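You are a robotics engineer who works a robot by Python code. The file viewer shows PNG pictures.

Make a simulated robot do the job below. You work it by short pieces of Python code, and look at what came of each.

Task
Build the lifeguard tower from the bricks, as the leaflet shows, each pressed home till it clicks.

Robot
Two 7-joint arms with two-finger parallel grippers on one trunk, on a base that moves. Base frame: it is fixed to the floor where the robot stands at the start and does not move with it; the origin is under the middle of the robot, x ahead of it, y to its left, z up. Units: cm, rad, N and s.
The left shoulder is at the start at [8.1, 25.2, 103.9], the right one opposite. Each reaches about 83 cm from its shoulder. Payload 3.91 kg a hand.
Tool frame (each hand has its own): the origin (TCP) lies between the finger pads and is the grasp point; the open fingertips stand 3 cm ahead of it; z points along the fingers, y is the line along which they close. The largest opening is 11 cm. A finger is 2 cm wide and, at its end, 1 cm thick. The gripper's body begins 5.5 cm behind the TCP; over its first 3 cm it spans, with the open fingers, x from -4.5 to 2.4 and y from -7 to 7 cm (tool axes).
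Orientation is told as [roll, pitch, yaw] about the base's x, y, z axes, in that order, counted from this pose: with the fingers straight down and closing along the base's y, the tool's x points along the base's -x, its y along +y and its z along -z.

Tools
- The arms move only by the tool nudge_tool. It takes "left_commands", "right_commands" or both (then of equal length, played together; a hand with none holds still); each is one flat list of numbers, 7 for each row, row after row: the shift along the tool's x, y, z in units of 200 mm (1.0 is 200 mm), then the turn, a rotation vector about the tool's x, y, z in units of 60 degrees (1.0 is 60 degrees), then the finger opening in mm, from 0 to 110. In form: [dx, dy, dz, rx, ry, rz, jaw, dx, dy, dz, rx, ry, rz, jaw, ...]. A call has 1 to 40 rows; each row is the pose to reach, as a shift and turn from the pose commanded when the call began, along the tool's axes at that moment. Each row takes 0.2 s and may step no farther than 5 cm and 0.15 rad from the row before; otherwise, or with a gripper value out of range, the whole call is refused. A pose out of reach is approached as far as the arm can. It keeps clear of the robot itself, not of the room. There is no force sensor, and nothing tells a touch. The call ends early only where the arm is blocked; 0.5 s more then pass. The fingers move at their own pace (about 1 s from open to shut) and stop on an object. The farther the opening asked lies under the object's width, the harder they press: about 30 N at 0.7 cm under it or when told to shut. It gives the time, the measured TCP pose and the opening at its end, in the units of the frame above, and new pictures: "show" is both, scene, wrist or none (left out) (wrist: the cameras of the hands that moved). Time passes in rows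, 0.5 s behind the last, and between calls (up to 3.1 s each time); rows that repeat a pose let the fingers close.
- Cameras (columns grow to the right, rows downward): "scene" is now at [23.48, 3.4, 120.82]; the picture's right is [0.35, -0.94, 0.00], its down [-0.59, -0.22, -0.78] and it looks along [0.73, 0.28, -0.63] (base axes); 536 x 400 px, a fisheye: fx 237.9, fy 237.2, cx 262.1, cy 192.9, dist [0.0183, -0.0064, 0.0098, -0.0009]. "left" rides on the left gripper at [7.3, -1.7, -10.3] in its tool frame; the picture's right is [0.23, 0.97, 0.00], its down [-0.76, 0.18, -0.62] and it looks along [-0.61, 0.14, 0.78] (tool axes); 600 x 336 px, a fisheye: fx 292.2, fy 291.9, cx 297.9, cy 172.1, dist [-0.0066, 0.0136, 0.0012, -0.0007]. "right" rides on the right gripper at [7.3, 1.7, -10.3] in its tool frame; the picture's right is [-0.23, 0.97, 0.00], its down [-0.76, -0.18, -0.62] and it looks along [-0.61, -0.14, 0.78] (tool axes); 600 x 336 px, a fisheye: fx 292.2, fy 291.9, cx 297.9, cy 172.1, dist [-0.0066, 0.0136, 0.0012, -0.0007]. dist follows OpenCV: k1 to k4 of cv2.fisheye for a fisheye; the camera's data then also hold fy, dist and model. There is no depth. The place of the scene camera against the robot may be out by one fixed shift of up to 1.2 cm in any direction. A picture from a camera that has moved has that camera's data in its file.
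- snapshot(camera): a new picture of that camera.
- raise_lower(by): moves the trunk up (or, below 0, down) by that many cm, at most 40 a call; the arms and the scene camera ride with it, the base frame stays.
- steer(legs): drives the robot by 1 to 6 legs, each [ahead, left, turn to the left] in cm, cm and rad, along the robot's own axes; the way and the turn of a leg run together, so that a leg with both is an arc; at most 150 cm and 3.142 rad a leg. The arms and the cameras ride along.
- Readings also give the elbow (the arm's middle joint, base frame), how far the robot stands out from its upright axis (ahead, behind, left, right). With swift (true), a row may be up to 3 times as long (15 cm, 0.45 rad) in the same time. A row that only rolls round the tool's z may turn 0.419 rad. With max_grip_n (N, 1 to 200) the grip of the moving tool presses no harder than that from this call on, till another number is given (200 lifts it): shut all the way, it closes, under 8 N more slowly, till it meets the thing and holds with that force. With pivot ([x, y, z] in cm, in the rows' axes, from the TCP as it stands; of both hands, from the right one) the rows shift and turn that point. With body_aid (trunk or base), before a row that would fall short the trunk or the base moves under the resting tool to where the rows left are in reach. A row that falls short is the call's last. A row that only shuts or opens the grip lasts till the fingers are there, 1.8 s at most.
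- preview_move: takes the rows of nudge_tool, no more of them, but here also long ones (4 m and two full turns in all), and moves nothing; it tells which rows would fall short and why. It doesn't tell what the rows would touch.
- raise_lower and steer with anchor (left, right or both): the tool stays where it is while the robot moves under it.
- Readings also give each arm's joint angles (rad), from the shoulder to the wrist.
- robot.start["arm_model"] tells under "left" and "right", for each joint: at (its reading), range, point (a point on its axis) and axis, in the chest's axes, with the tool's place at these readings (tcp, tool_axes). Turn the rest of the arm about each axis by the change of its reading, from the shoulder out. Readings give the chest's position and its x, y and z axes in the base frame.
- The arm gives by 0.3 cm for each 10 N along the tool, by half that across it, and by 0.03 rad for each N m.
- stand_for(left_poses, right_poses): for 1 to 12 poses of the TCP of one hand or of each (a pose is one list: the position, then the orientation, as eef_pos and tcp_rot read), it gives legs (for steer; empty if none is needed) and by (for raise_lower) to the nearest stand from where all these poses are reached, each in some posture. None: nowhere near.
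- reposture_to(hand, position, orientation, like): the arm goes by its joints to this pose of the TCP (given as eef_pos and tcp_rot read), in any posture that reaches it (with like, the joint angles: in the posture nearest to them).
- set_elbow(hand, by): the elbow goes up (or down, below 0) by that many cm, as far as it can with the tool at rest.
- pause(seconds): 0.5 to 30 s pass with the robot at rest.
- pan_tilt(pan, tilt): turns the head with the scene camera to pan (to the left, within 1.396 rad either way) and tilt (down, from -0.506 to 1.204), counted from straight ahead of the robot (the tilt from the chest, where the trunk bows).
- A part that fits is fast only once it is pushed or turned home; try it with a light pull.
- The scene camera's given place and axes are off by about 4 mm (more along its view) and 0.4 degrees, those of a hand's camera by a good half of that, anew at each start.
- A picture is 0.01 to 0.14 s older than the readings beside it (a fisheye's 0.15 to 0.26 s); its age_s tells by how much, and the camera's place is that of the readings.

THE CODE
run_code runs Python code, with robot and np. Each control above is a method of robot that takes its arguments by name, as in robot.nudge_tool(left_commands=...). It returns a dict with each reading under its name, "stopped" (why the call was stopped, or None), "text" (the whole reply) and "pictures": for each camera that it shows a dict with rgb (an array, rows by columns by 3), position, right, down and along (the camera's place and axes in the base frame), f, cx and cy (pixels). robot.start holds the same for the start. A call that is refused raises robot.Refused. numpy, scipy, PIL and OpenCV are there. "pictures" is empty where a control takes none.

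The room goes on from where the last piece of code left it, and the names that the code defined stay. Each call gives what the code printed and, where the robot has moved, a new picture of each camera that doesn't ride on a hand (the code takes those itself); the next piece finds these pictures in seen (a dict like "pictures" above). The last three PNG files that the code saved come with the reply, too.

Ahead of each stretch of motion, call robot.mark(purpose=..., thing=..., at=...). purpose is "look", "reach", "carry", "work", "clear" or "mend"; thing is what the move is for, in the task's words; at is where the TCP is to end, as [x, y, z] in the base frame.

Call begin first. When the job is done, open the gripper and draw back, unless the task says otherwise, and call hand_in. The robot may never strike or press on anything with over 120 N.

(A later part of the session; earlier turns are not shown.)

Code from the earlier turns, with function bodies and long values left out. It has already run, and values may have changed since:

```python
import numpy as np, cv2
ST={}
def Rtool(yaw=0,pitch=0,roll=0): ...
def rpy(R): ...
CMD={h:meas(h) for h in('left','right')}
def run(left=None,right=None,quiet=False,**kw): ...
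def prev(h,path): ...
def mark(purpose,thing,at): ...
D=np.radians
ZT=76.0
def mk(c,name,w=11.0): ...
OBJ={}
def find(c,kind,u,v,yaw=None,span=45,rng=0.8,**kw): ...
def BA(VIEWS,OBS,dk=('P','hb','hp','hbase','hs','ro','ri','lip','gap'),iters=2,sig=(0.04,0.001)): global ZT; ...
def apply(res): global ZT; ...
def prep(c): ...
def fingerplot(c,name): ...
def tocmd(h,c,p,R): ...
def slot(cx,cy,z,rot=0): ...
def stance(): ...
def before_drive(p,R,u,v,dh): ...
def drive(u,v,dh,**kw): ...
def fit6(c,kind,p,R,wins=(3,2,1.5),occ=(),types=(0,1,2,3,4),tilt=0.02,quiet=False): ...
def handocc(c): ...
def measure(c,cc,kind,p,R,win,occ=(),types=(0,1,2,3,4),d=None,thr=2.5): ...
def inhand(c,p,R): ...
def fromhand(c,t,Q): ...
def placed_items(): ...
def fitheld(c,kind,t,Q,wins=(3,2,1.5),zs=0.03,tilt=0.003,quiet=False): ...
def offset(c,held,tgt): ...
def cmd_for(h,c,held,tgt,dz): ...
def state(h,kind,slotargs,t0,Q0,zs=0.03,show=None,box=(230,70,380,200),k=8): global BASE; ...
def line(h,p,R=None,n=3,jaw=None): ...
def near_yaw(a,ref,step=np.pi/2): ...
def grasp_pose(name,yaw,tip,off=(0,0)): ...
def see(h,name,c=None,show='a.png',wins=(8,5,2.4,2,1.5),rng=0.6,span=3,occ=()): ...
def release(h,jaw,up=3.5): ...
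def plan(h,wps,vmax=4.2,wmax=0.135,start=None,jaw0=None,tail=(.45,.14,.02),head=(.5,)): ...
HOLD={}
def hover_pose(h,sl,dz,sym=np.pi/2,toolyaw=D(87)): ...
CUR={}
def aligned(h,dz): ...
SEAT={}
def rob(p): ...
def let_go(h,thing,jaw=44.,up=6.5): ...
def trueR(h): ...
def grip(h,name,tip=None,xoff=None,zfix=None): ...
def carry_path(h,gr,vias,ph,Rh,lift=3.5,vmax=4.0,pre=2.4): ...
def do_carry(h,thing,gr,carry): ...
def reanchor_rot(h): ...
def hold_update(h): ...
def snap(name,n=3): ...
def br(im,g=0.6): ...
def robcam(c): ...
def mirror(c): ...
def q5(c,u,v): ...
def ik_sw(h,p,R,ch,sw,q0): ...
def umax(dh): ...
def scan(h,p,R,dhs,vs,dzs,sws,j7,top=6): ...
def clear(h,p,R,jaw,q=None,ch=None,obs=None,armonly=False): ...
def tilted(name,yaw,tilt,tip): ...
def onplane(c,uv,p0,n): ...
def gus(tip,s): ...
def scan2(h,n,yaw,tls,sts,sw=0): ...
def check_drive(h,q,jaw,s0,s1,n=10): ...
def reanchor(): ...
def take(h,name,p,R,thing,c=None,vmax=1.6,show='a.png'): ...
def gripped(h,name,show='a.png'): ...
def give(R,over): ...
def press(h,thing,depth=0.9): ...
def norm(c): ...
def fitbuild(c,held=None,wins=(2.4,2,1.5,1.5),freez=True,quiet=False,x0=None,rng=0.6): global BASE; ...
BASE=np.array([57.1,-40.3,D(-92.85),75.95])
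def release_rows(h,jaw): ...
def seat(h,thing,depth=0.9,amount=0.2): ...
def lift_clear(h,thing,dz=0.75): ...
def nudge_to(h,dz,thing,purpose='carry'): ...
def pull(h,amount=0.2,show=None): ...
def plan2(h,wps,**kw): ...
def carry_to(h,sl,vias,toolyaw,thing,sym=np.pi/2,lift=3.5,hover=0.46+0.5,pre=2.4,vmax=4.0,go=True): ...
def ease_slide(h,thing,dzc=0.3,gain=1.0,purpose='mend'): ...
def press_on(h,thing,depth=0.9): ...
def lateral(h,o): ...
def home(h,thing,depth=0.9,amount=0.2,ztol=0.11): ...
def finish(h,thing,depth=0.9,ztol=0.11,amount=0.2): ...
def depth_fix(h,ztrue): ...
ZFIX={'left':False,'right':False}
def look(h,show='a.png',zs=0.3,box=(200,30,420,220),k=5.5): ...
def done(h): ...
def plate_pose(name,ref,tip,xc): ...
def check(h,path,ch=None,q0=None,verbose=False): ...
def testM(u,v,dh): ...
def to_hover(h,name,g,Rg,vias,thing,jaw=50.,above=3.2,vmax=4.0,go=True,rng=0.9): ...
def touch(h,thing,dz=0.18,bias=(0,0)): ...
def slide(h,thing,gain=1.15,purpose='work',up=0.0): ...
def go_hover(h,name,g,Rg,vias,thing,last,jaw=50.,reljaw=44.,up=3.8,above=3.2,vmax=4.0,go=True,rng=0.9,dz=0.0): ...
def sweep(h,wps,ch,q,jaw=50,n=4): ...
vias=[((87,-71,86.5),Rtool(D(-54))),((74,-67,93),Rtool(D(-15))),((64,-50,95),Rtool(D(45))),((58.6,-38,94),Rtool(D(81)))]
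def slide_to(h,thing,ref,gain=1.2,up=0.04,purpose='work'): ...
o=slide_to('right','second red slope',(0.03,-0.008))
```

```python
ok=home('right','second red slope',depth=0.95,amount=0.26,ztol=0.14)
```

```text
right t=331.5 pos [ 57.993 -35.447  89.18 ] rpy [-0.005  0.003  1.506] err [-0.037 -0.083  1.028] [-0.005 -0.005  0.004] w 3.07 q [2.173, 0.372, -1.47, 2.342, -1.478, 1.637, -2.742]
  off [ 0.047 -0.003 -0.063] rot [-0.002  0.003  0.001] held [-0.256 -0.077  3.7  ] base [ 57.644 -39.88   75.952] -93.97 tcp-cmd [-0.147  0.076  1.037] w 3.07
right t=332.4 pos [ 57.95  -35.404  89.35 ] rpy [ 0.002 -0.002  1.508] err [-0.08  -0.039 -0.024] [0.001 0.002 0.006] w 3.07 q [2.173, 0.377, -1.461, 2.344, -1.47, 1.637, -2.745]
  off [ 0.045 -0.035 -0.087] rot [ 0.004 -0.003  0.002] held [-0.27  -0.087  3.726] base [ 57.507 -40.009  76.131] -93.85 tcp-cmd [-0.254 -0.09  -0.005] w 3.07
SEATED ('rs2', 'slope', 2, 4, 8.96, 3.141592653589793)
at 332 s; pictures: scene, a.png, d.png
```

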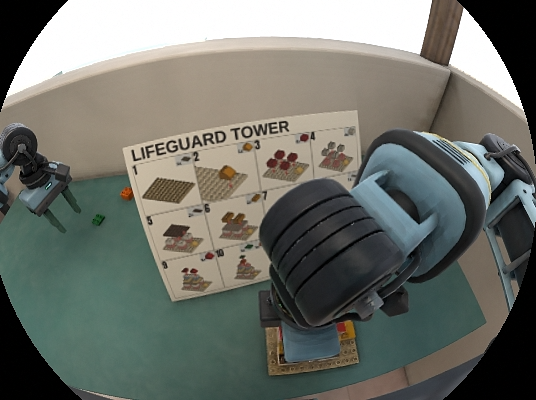

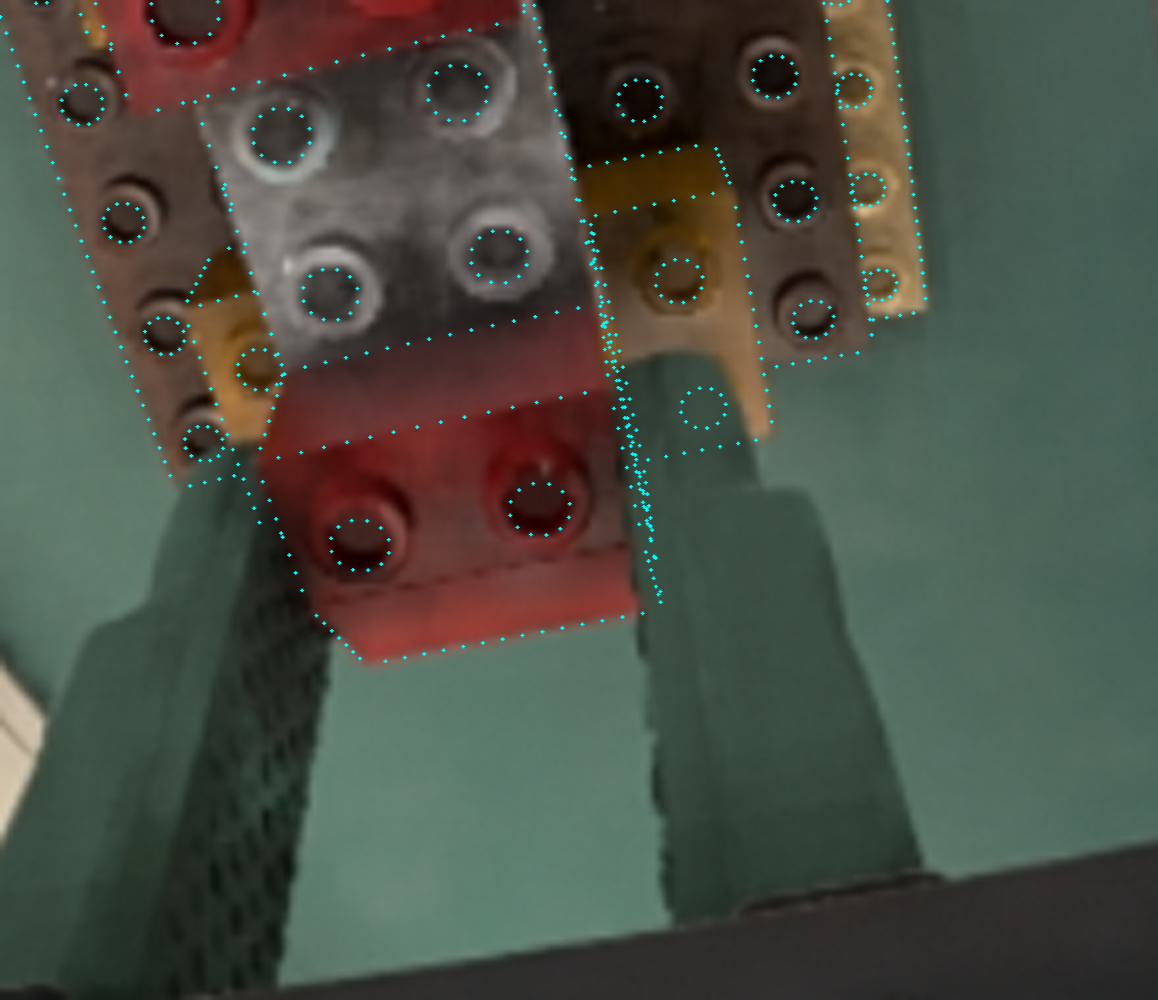

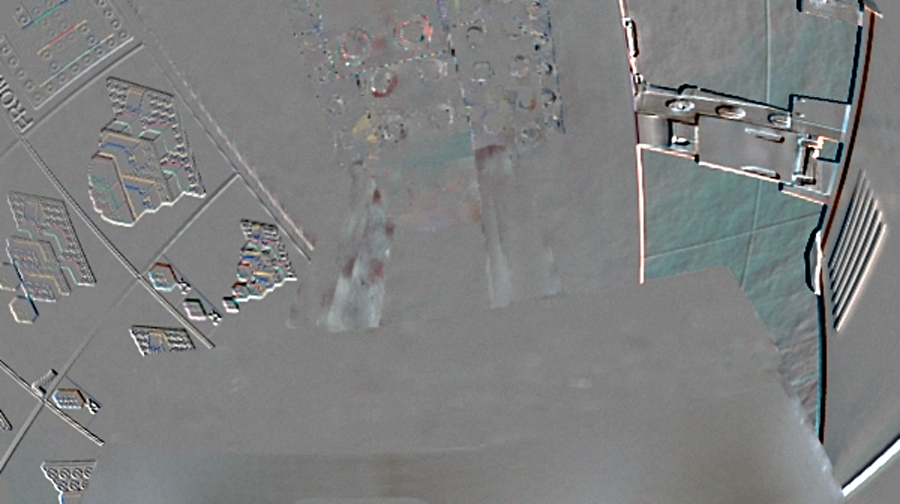

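```python
h='right'
rel=release_rows(h,46.); p,R,_=rel[-1]; BASE[3]=ZT+0.05
path=plan(h,[(p+[0,0,4.0],R,46.),((63.5,-49,95.5),Rtool(D(60)),55.),((73,-66,94),Rtool(D(10)),60.)],vmax=4.0,start=(p,R),jaw0=46.,tail=(.45,.1))
q=check(h,path); t=prev(h,rel+path); print(t)
g,Rg=grasp_pose('or',near_yaw(OBJ['or'][1][2],D(70)),0.9); print(g,np.degrees(rpy(Rg)))
to_hover('left','or',g,Rg,[((95,4.8,86),)],'orange 2x2 brick',jaw=50.,rng=1.2,vmax=3.6,go=False)
```

```text
right 14 rows {'leaf': (10.2, 'fing', 13), 'wall': (8.1, 'elbow', 11)} ikerr 0.00 q [ 2.21   1.13  -1.395  1.916 -1.466  1.779 -2.586] elbow [ 48.653 -83.765 106.341]
every row is in reach
[98.667  2.711 79.761] [ 0.     0.    69.281]
left 10 rows {'leaf': (10.4, 'cam', 1), 'wall': (3.2, 'body', 8)} ikerr 0.00 q [ 2.067  0.537 -1.474  0.765 -1.659  1.558 -1.637] elbow [ 68.405   8.782 102.608]
every row is in reach
at 332 s; pictures: scene
```

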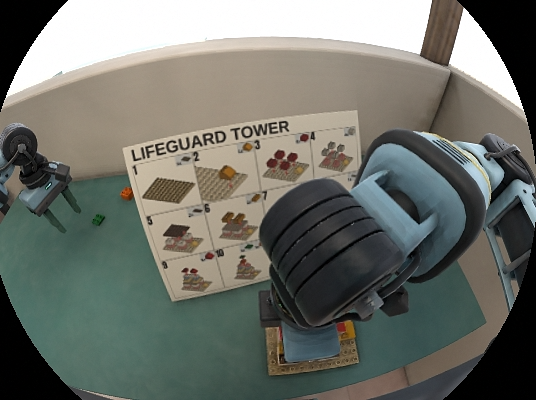

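```python
mark('clear','second red slope',path[-1][0]); run(right=rel+path)
c=to_hover('left','or',g,Rg,[((95,4.8,86),)],'orange 2x2 brick',jaw=50.,rng=1.2,vmax=3.6)
```

```text
right t=336.3 pos [ 72.921 -66.073  94.04 ] rpy [0.005 0.003 0.176] err [-0.079 -0.073  0.04 ] [0.004 0.004 0.001] w 6.05 q [2.217, 1.131, -1.389, 1.909, -1.459, 1.789, -2.592]
left 10 rows {'leaf': (10.4, 'cam', 1), 'wall': (3.2, 'body', 8)} ikerr 0.00 q [ 2.073  0.544 -1.472  0.785 -1.659  1.565 -1.625] elbow [ 68.48    9.159 102.409]
every row is in reach
left t=338.4 pos [98.604  2.811 82.99 ] rpy [0.001 0.003 1.215] err [-0.063  0.1    0.029] [-0.002  0.002  0.005] w 5.0 q [2.063, 0.538, -1.442, 0.77, -1.681, 1.576, -1.632]
b22 u 98.696 v 2.743 yaw -20.58 z 75.861 n 150 med 0.21
  in tool axes [0.072 0.045 7.136] yaw err 0.09
at 338 s; pictures: scene, b.png
```

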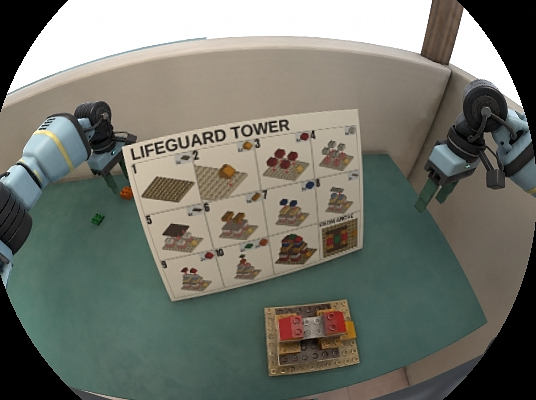

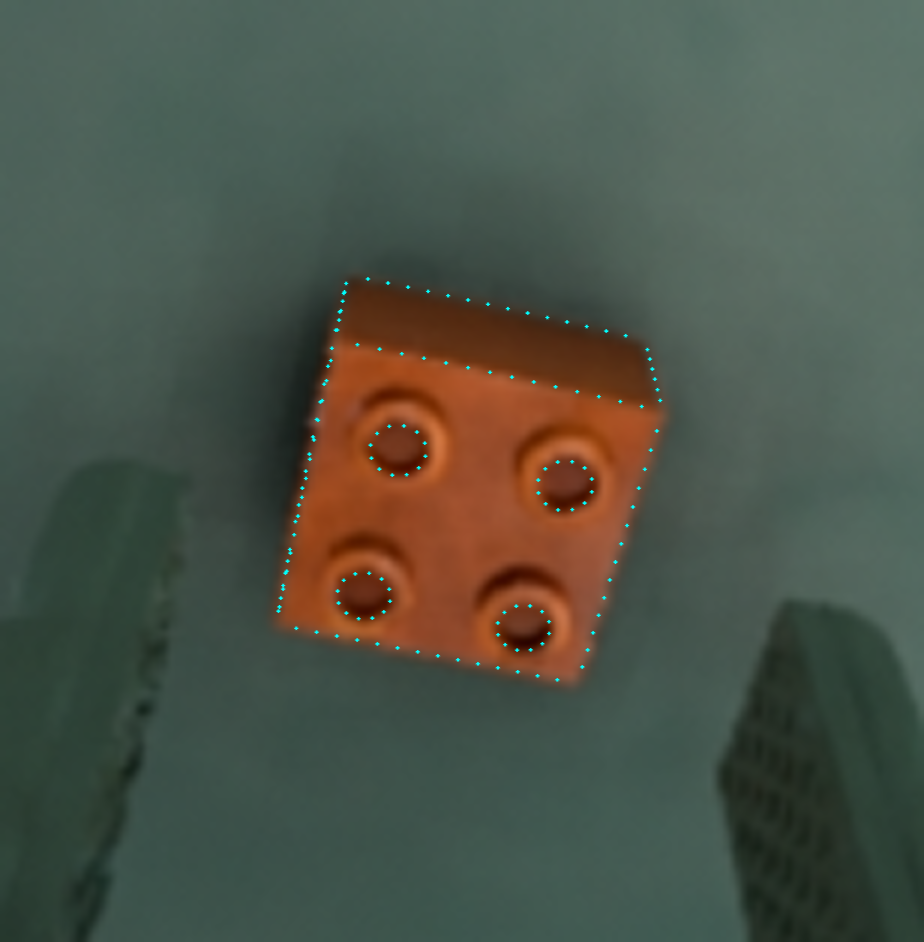

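```python
g,Rg=grasp_pose('or',near_yaw(OBJ['or'][1][2],D(70)),0.8)
c=take('left','or',g,Rg,'orange 2x2 brick',show='b.png'); print(HOLD['left'])
vias=[((94,5.5,87.5),Rg),((79,5,93.5),Rtool(D(72))),((67,-9,96),Rtool(D(84))),((60.5,-25,95.5),)]
o=carry_to('left',(4,4,8.96,0),vias,D(87),'orange 2x2 brick',lift=2.5,hover=2.75,pre=1.5,vmax=4.2,go=False)
```

```text
left t=340.1 pos [98.567  2.532 79.5  ] rpy [0.001 0.004 1.205] err [-0.105 -0.095 -0.125] [-0.003  0.002 -0.003] w 3.03 q [2.011, 0.524, -1.447, 0.749, -1.689, 1.518, -1.646]
  expected [-0.204  0.085  3.678]
held b22 n 138 rms 0.43 t [-0.184  0.096  3.672] d [-0.005  0.001  0.008  0.    -0.    -0.003]
('or', 'b22', array([-0.184,  0.096,  3.672]), array([[-0.   , -1.   ,  0.001],
       [-1.   ,  0.   ,  0.   ],
       [-0.   , -0.001, -1.   ]]))
left 24 rows {'leaf': (5.9, 'body', 10), 'wall': (3.2, 'body', 0)} ikerr 0.00 q [ 2.327 -0.046 -1.496  1.944 -1.384  1.567  0.429] elbow [ 69.732 -10.172 110.459]
every row is in reach (4, 4, 8.96, 1.5707963267948966) [0.    0.001 1.504]
at 340 s; pictures: scene, b.png
```

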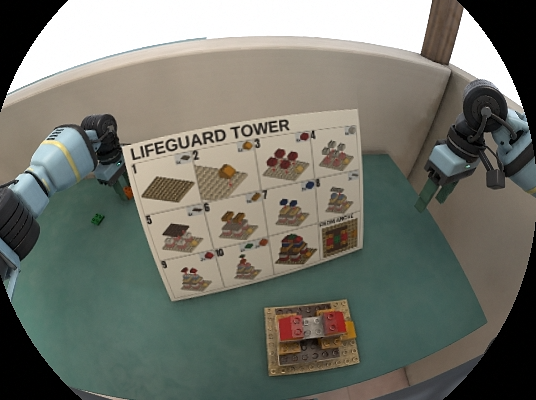

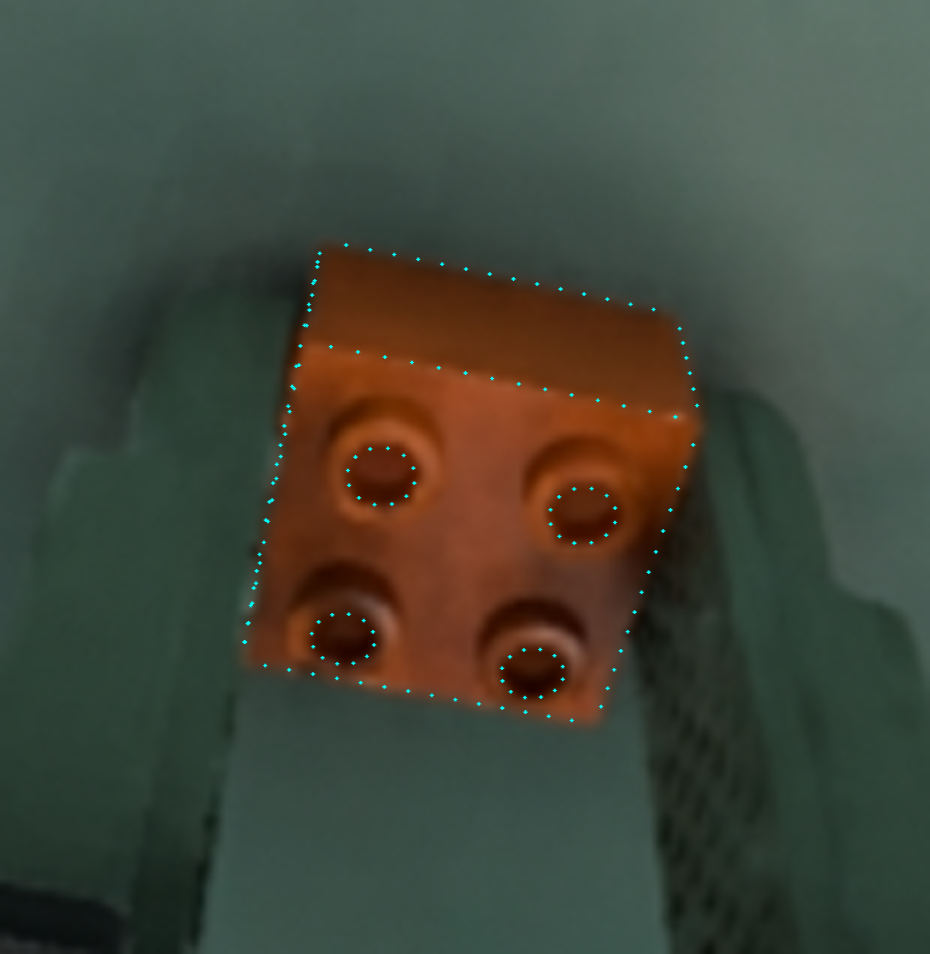

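```python
o=carry_to('left',(4,4,8.96,0),vias,D(87),'orange 2x2 brick',lift=2.5,hover=2.75,pre=1.5,vmax=4.2)
```

```text
left 24 rows {'leaf': (5.9, 'body', 10), 'wall': (3.2, 'body', 0)} ikerr 0.00 q [ 2.327 -0.046 -1.496  1.944 -1.384  1.567  0.429] elbow [ 69.732 -10.172 110.459]
every row is in reach (4, 4, 8.96, 1.5707963267948966) [0.    0.001 1.504]
left t=345.0 pos [ 57.501 -38.462  92.04 ] rpy [0.002 0.003 1.506] err [-0.198  0.138  0.107] [-0.002  0.002  0.002] w 3.03 q [2.325, -0.04, -1.497, 1.95, -1.384, 1.562, 0.429]
  off [-0.213  0.121  2.839] rot [0.001 0.002 0.007] held [-0.177  0.091  3.633] base [ 57.744 -39.93   75.893] -93.67 tcp-cmd [0.032 0.217 0.031] w 3.03
at 345 s; pictures: scene, a.png
```

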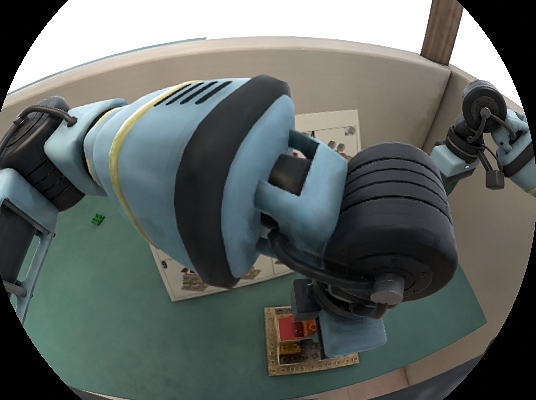

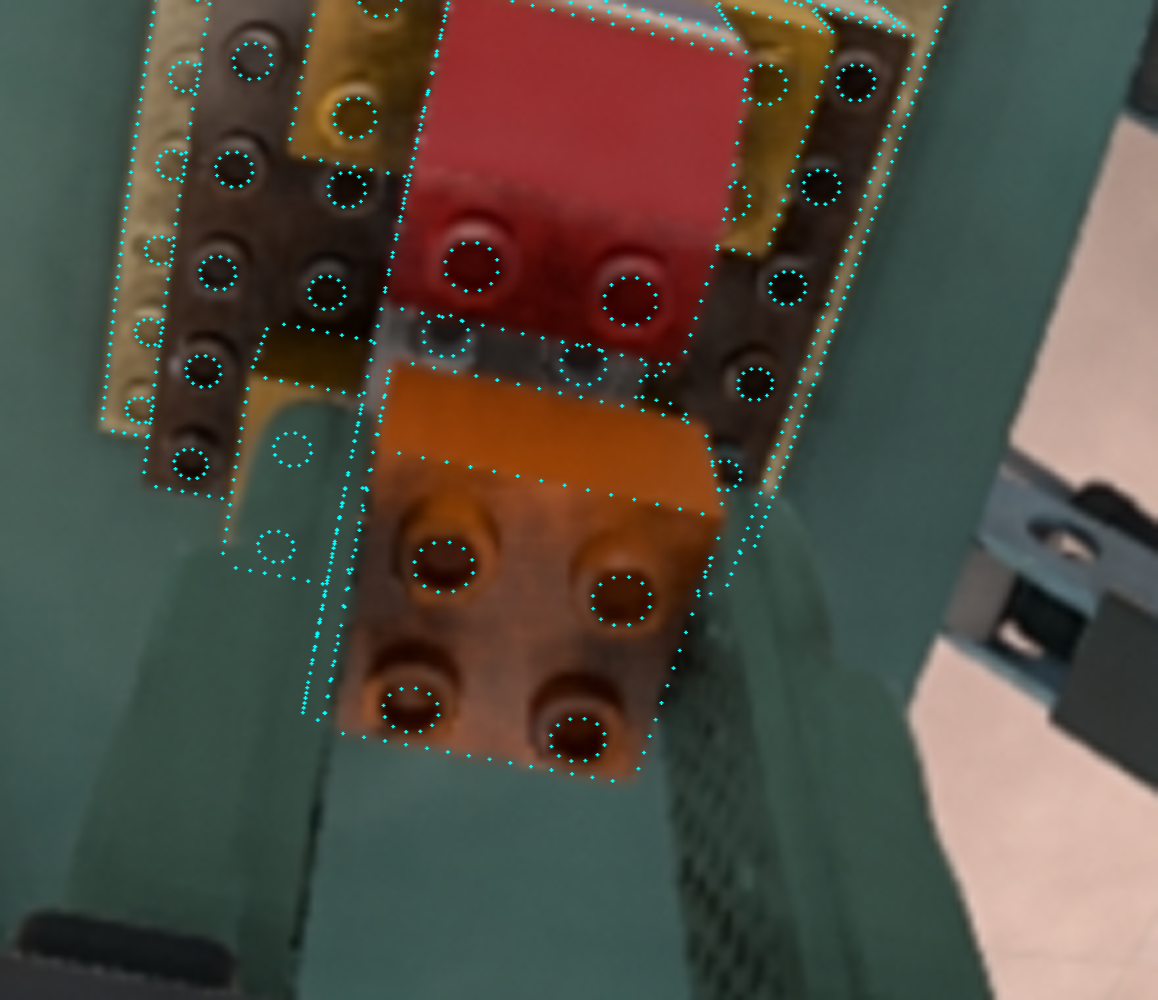

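```python
h='left'
p,R=aligned(h,0); ax=-R[:,0]*[1,1,0]; p=p+0.02*ax/np.linalg.norm(ax); SEAT[h]=(p,R); print(CMD[h][0][2]-p[2])
mark('work','orange 2x2 brick',p); run(left=[(p+[0,0,d],R,0.) for d in(2.5,2.15,1.82,1.71,1.702,1.70)],quiet=True); o=look(h)
```

```text
2.838687009313716
  off [0.021 0.047 1.664] rot [-0.     0.003 -0.003] held [-0.172  0.091  3.621] base [ 57.553 -39.949  75.941] -93.67 tcp-cmd [-0.134  0.234  0.032] w 3.03
at 346 s; pictures: scene, a.png
```

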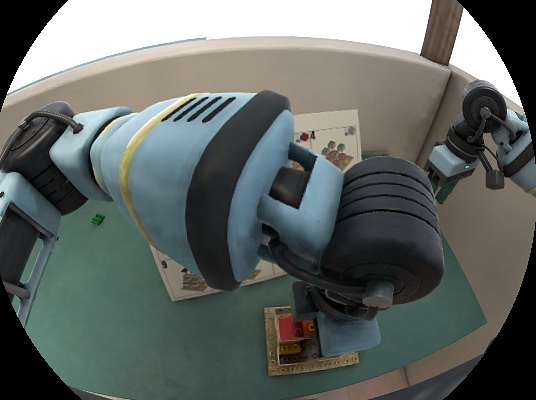

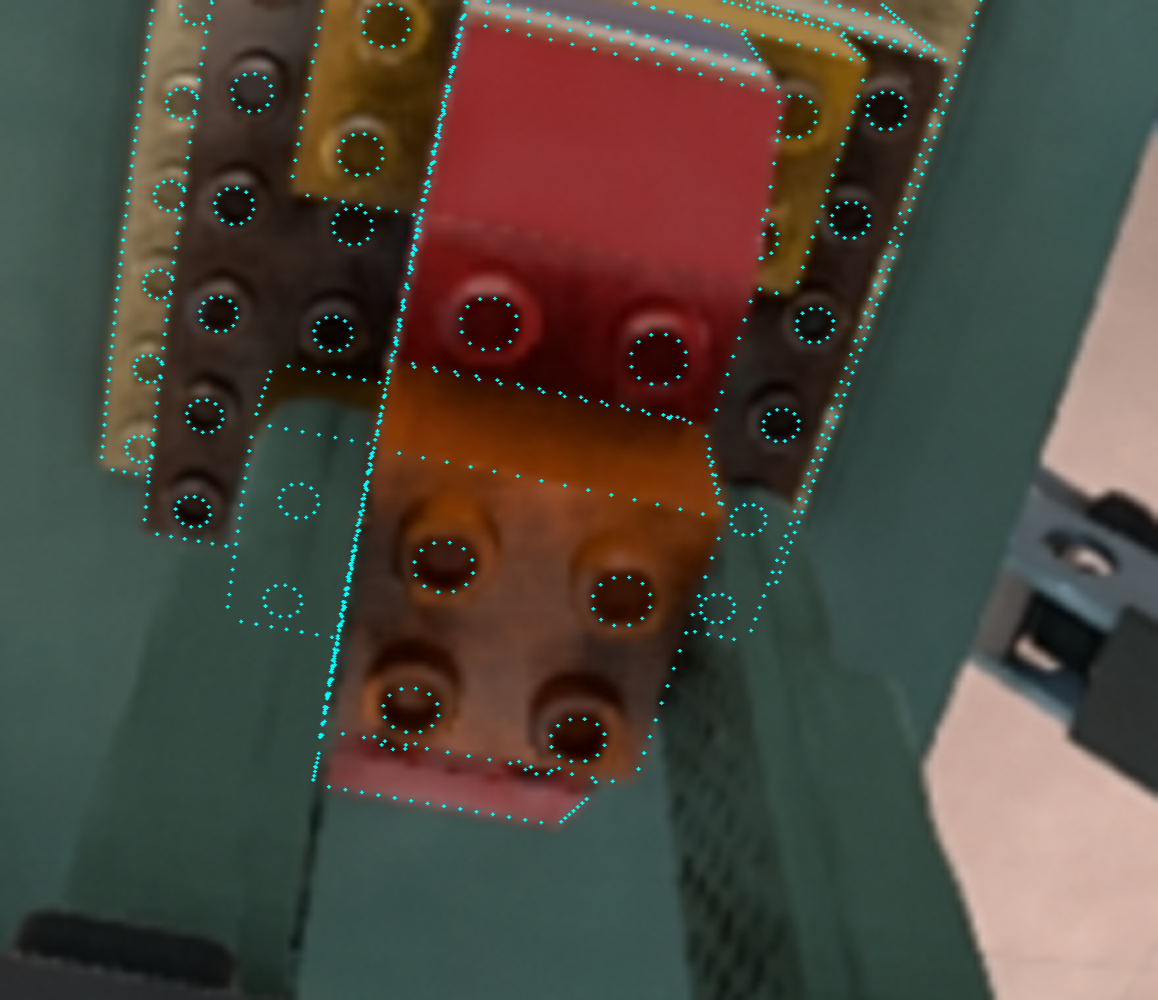

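```python
o=touch('left','orange 2x2 brick',dz=0.22); print(lateral('left',o))
```

```text
off [-0.177 -0.024  0.41 ] rot [-0.002  0.001 -0.002] held [-0.157  0.096  3.619] base [ 57.683 -40.095  75.976] -93.87 tcp-cmd [-0.181  0.068  0.255] w 3.03
0.18389210073298806
at 348 s; pictures: scene, a.png
```

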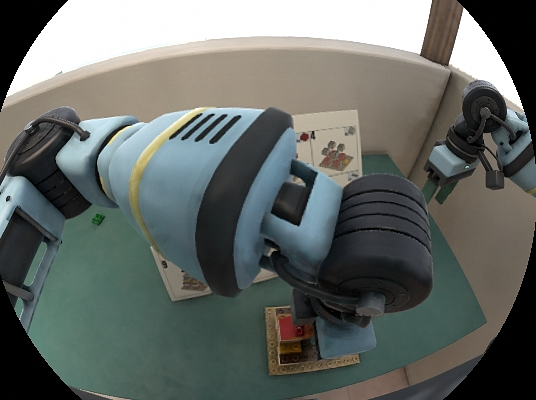

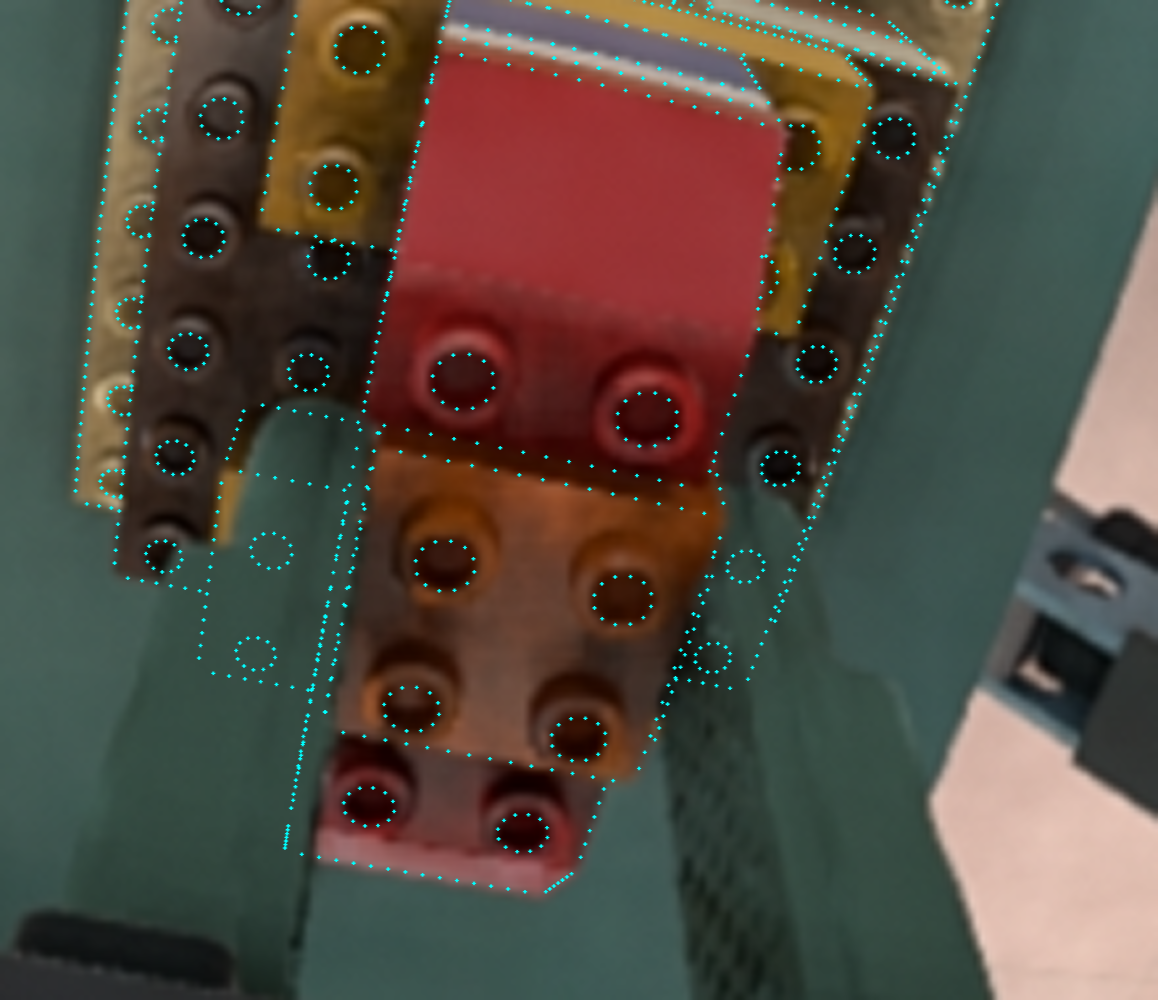

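```python
o=slide_to('left','orange 2x2 brick',(0.0,-0.005),gain=1.05,up=0.07)
```

```text
left t=348.6 pos [ 57.798 -38.768  89.44 ] rpy [0.004 0.005 1.496] err [-0.271 -0.041  0.02 ] [-0.004  0.004 -0.003] w 3.03 q [2.285, -0.044, -1.548, 1.95, -1.438, 1.532, 0.417]
  off [-0.003  0.004  0.306] rot [-0.003  0.005 -0.001] held [-0.145  0.085  3.597] base [ 57.753 -40.056  75.915] -93.93 tcp-cmd [-0.116  0.129 -0.003] w 3.03
at 349 s; pictures: scene, a.png
```

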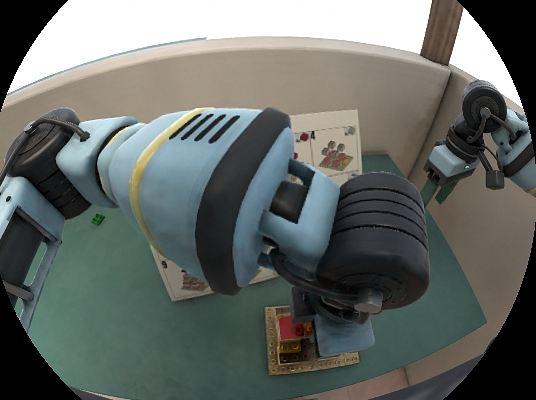

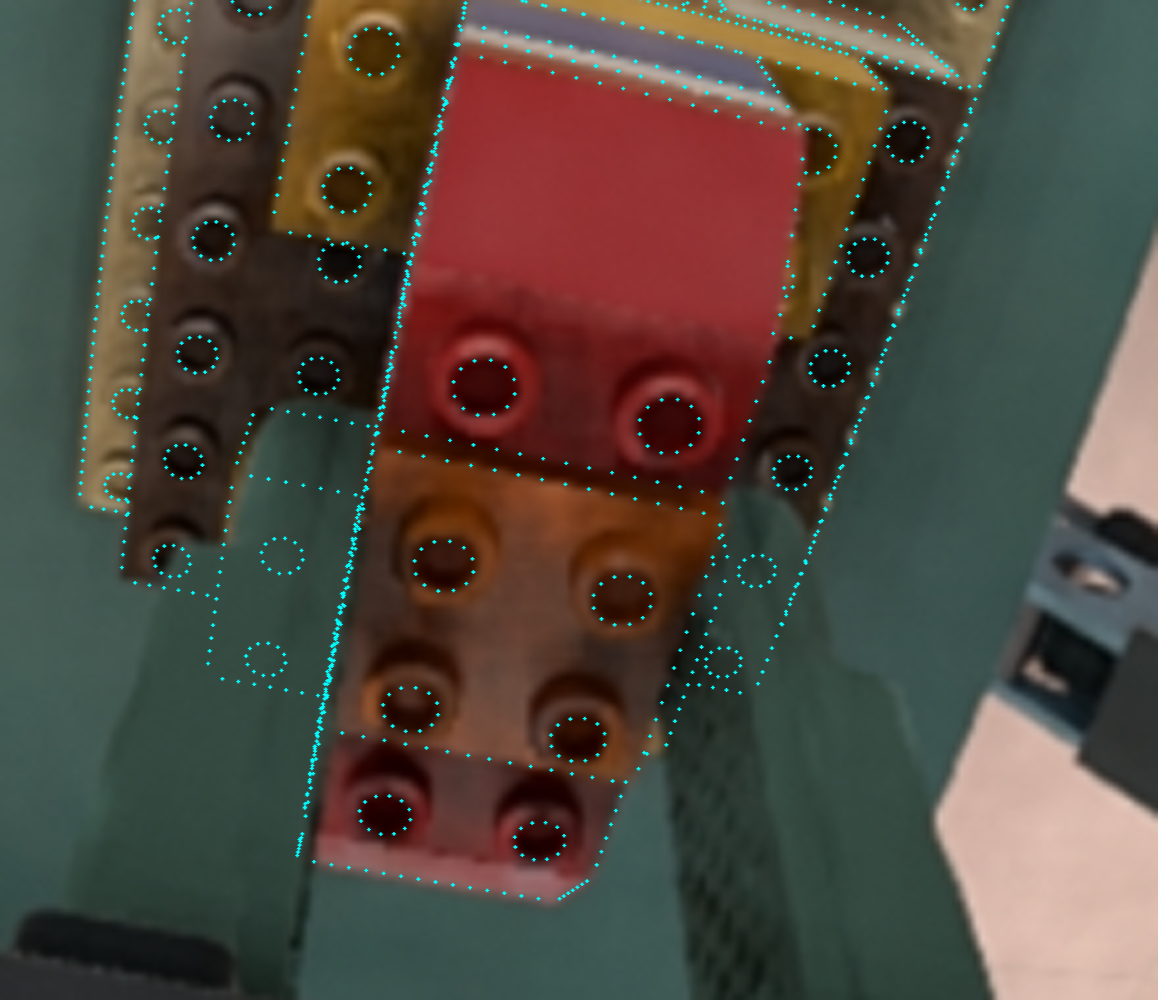

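```python
hold_update('left'); ZFIX['left']=True
ok=home('left','orange 2x2 brick',depth=1.1,amount=0.26)
```

```text
left t=349.9 pos [ 57.812 -38.766  89.15 ] rpy [0.002 0.006 1.496] err [-0.257 -0.038  1.132] [-0.005  0.002 -0.003] w 3.03 q [2.278, -0.044, -1.555, 1.95, -1.447, 1.529, 0.417]
  off [-0.014  0.018 -0.009] rot [-0.004  0.001  0.   ] held [-0.157  0.085  3.597] base [ 57.776 -40.079  75.968] -93.93 tcp-cmd [-0.115  0.114  1.138] w 3.03
left t=350.8 pos [ 57.93  -38.616  89.44 ] rpy [0.002 0.003 1.496] err [-0.14   0.111  0.05 ] [-0.002  0.002 -0.003] w 3.03 q [2.283, -0.042, -1.548, 1.951, -1.44, 1.534, 0.417]
  off [-0.007  0.005  0.005] rot [ 0.001  0.003 -0.001] held [-0.158  0.086  3.597] base [ 57.809 -39.852  76.247] -93.89 tcp-cmd [-0.071  0.311  0.059] w 3.03
SEATED ('or', 'b22', 4, 4, 8.96, 1.5707963267948966)
at 351 s; pictures: scene, a.png, d.png
```

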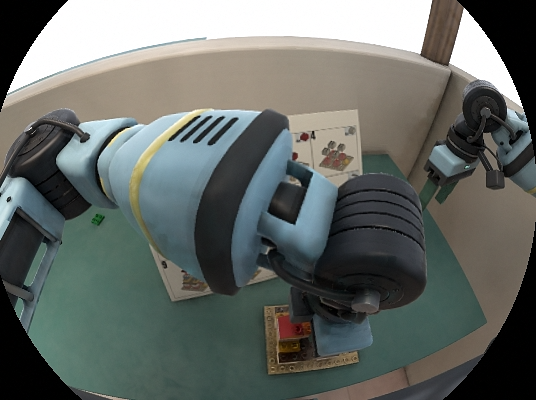

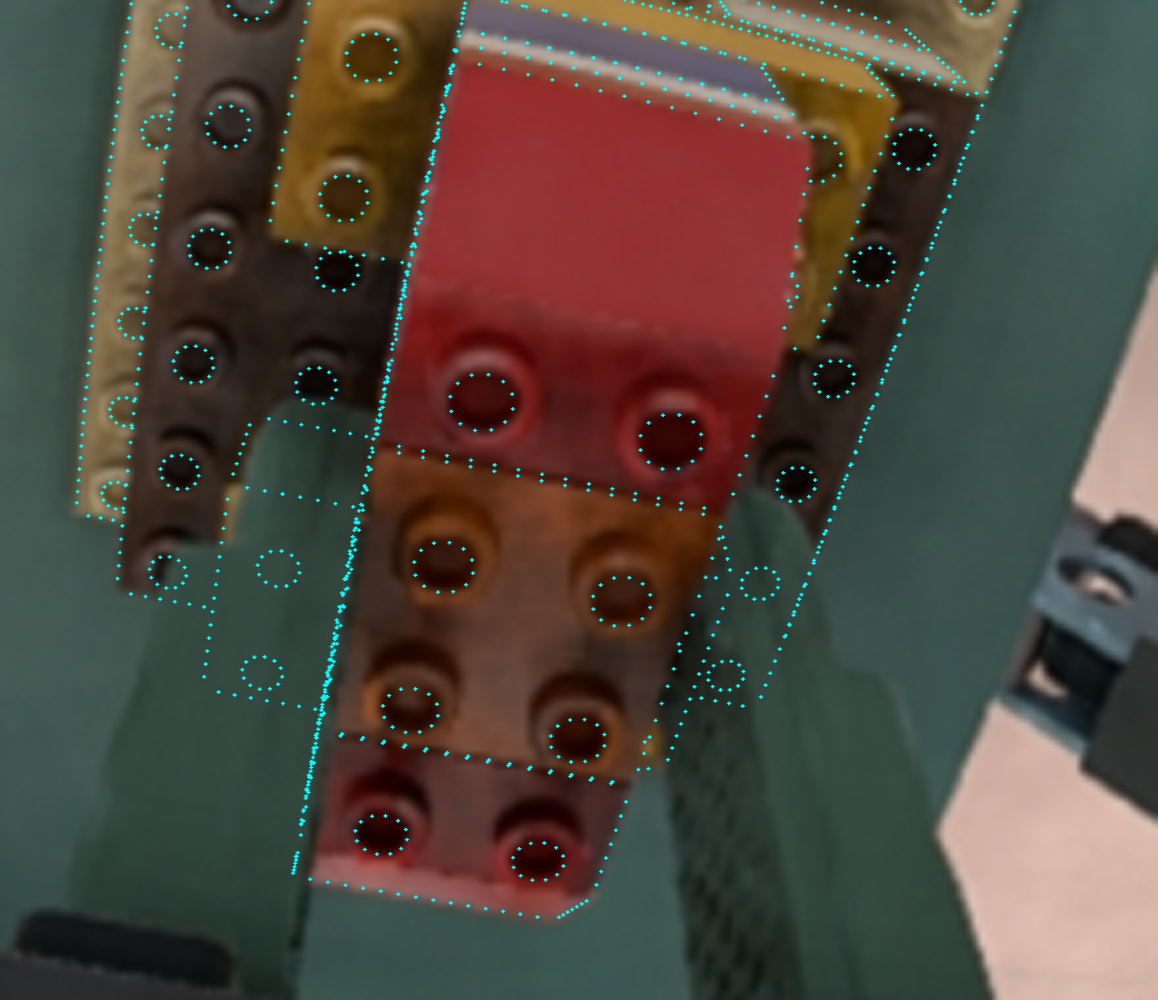

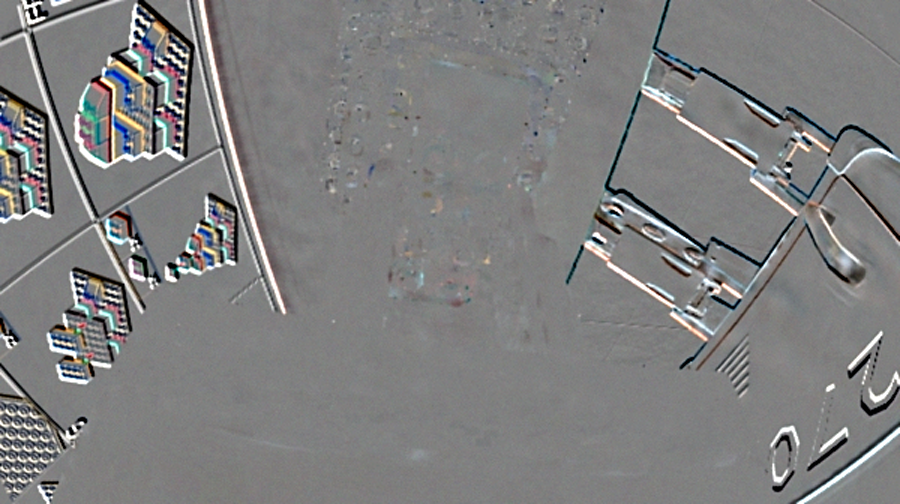

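```python
g,Rg=grasp_pose('gr',near_yaw(OBJ['gr'][1][2],D(70)),0.08); print(g,np.degrees(rpy(Rg)))
vias=[((60.5,-25,95.5),Rtool(D(86))),((67,-9,96),Rtool(D(83))),((78,5,92),Rtool(D(73))),((88,9.8,85.5),)]
c=go_hover('left','gr',g,Rg,vias,'green 2x2 plate','orange 2x2 brick',jaw=50.,reljaw=46.,dz=0.02,up=4.2,vmax=4.2,rng=1.2)
```

```text
[90.086 10.551 78.941] [ 0.     0.    68.917]
left 21 rows {'leaf': (5.2, 'fing', 8), 'wall': (11.8, 'body', 18)} ikerr 0.00 q [ 2.021  0.947 -1.47   1.298 -1.642  1.547 -1.521] elbow [ 60.805  20.278 102.102]
every row is in reach
left t=356.0 pos [90.008 10.476 82.15 ] rpy [-0.     0.003  1.204] err [-0.078 -0.076  0.009] [-0.003  0.001  0.001] w 5.04 q [2.005, 0.951, -1.445, 1.302, -1.651, 1.555, -1.522]
p22 u 90.132 v 10.494 yaw -21.11 z 75.861 n 125 med 0.27
  in tool axes [0.12  0.022 6.119] yaw err 0.12
at 356 s; pictures: scene, b.png
```

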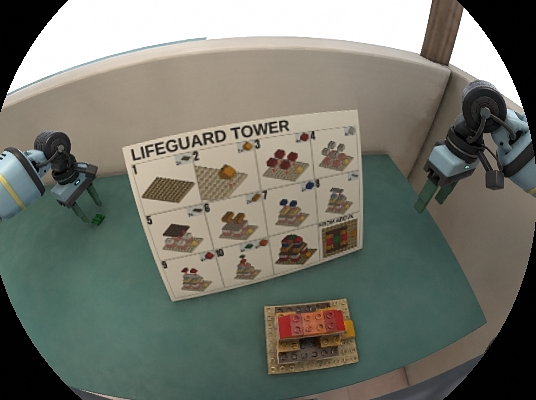

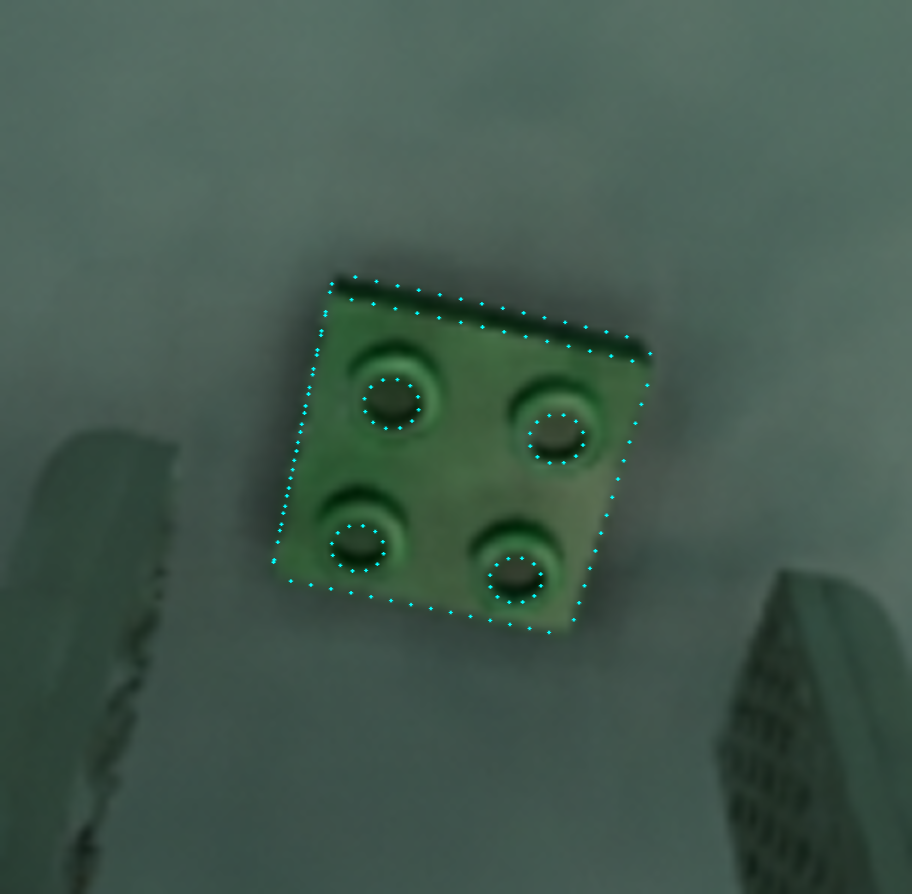

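```python
g,Rg=grasp_pose('gr',near_yaw(OBJ['gr'][1][2],D(70)),0.1)
c=take('left','gr',g,Rg,'green 2x2 plate',show='b.png'); print(HOLD['left'])
vias=[((87,9.5,86),Rg),((78,5,92.5),Rtool(D(73))),((67,-9,96),Rtool(D(83))),((60.5,-25,95),)]
if abs(ST['left_width']-3.1)<0.25 and HOLD['left'][2][2]<3.35:
    o=carry_to('left',(4,4,10.88,0),vias,D(87),'green 2x2 plate',lift=2.5,pre=2.0,vmax=4.2)
```

```text
left t=357.5 pos [89.887 10.548 79.24 ] rpy [-0.002  0.001  1.204] err [-0.21   0.139  0.118] [-0.002 -0.002  0.003] w 3.08 q [1.955, 0.942, -1.454, 1.29, -1.667, 1.499, -1.524]
  expected [0.05  0.085 3.273]
held p22 n 127 rms 0.46 t [0.012 0.087 3.353] d [-0.001 -0.001  0.002  0.     0.     0.005]
('gr', 'p22', array([0.012, 0.087, 3.353]), array([[ 0.   , -1.   ,  0.001],
       [-1.   , -0.   , -0.   ],
       [ 0.   , -0.001, -1.   ]]))
at 358 s; pictures: scene, b.png
```

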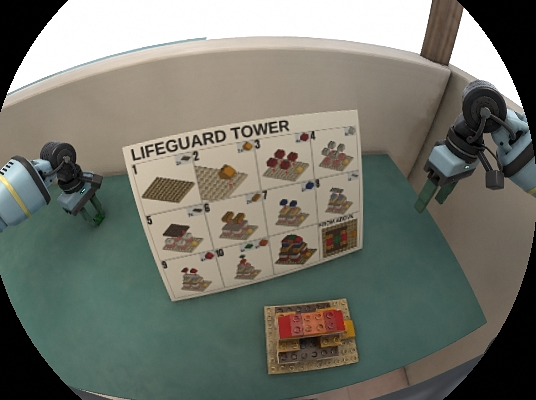

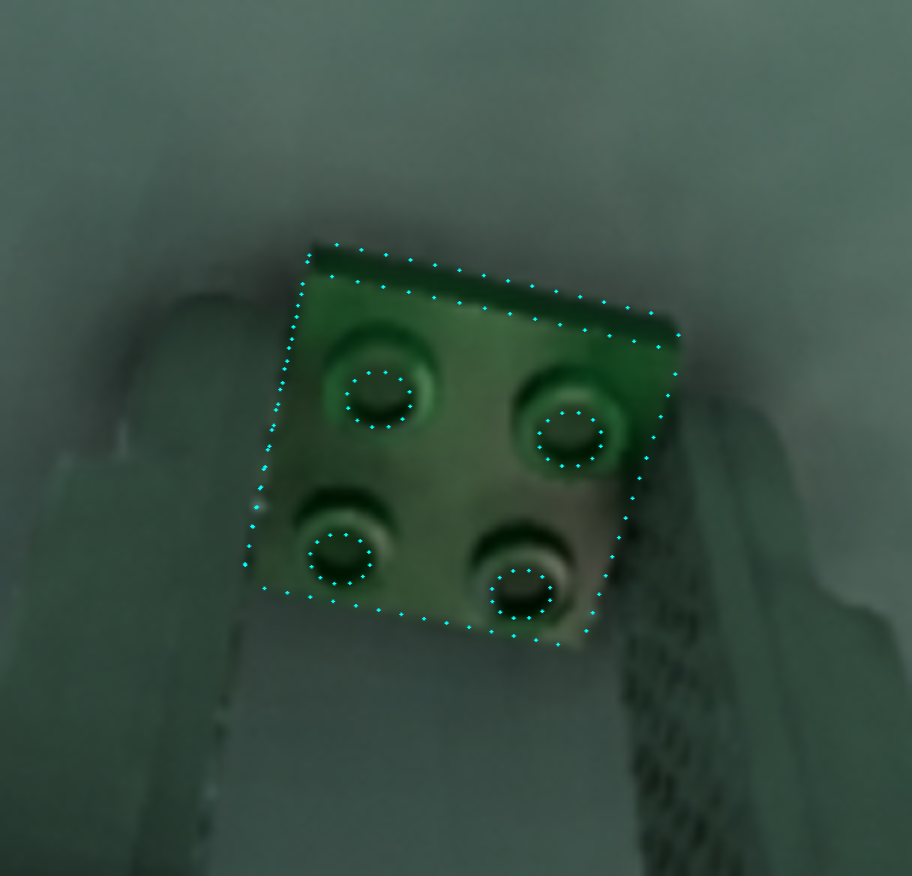

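```python
o=carry_to('left',(4,4,10.88,0),vias,D(87),'green 2x2 plate',lift=2.5,pre=2.0,vmax=4.0)
```

```text
left 23 rows {'leaf': (5.9, 'body', 8), 'wall': (11.8, 'body', 0)} ikerr 0.00 q [ 2.309 -0.03  -1.498  1.95  -1.398  1.573  0.418] elbow [ 69.736  -9.693 110.125]
every row is in reach (4, 4, 10.88, 1.5707963267948966) [-0.     0.001  1.503]
left t=362.3 pos [ 57.914 -38.239  91.81 ] rpy [0.004 0.003 1.503] err [-0.092  0.008  0.066] [-0.002  0.004 -0.   ] w 3.08 q [2.32, -0.028, -1.503, 1.957, -1.389, 1.562, 0.422]
  off [-0.145  0.28   1.04 ] rot [ 0.001  0.003 -0.001] held [0.029 0.083 3.314] base [ 57.907 -40.018  75.93 ] -93.91 tcp-cmd [-0.021  0.138  0.06 ] w 3.08
at 362 s; pictures: scene, a.png
```

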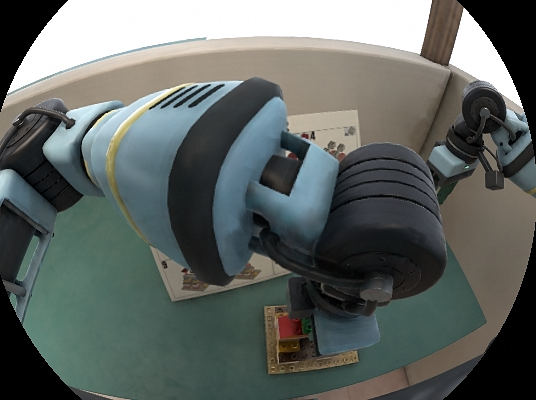

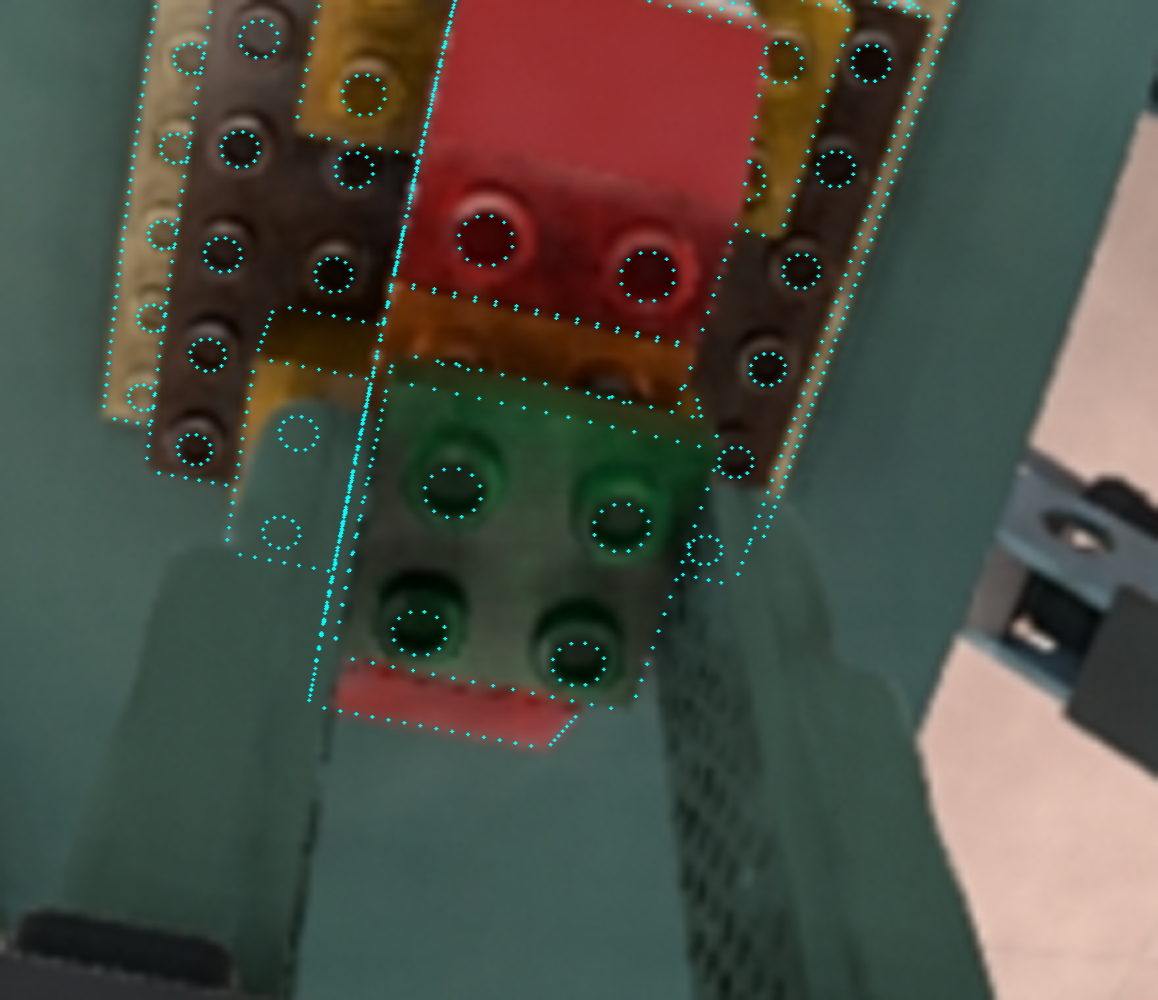

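```python
o=touch('left','green 2x2 plate',dz=0.24,bias=(0.02,-0.01)); print(lateral('left',o))
```

```text
off [-0.053 -0.039  0.416] rot [0.    0.001 0.   ] held [0.046 0.084 3.293] base [ 57.921 -39.949  75.94 ] -93.94 tcp-cmd [-0.088  0.175  0.225] w 3.08
0.08359278217180566
at 364 s; pictures: scene, a.png
```

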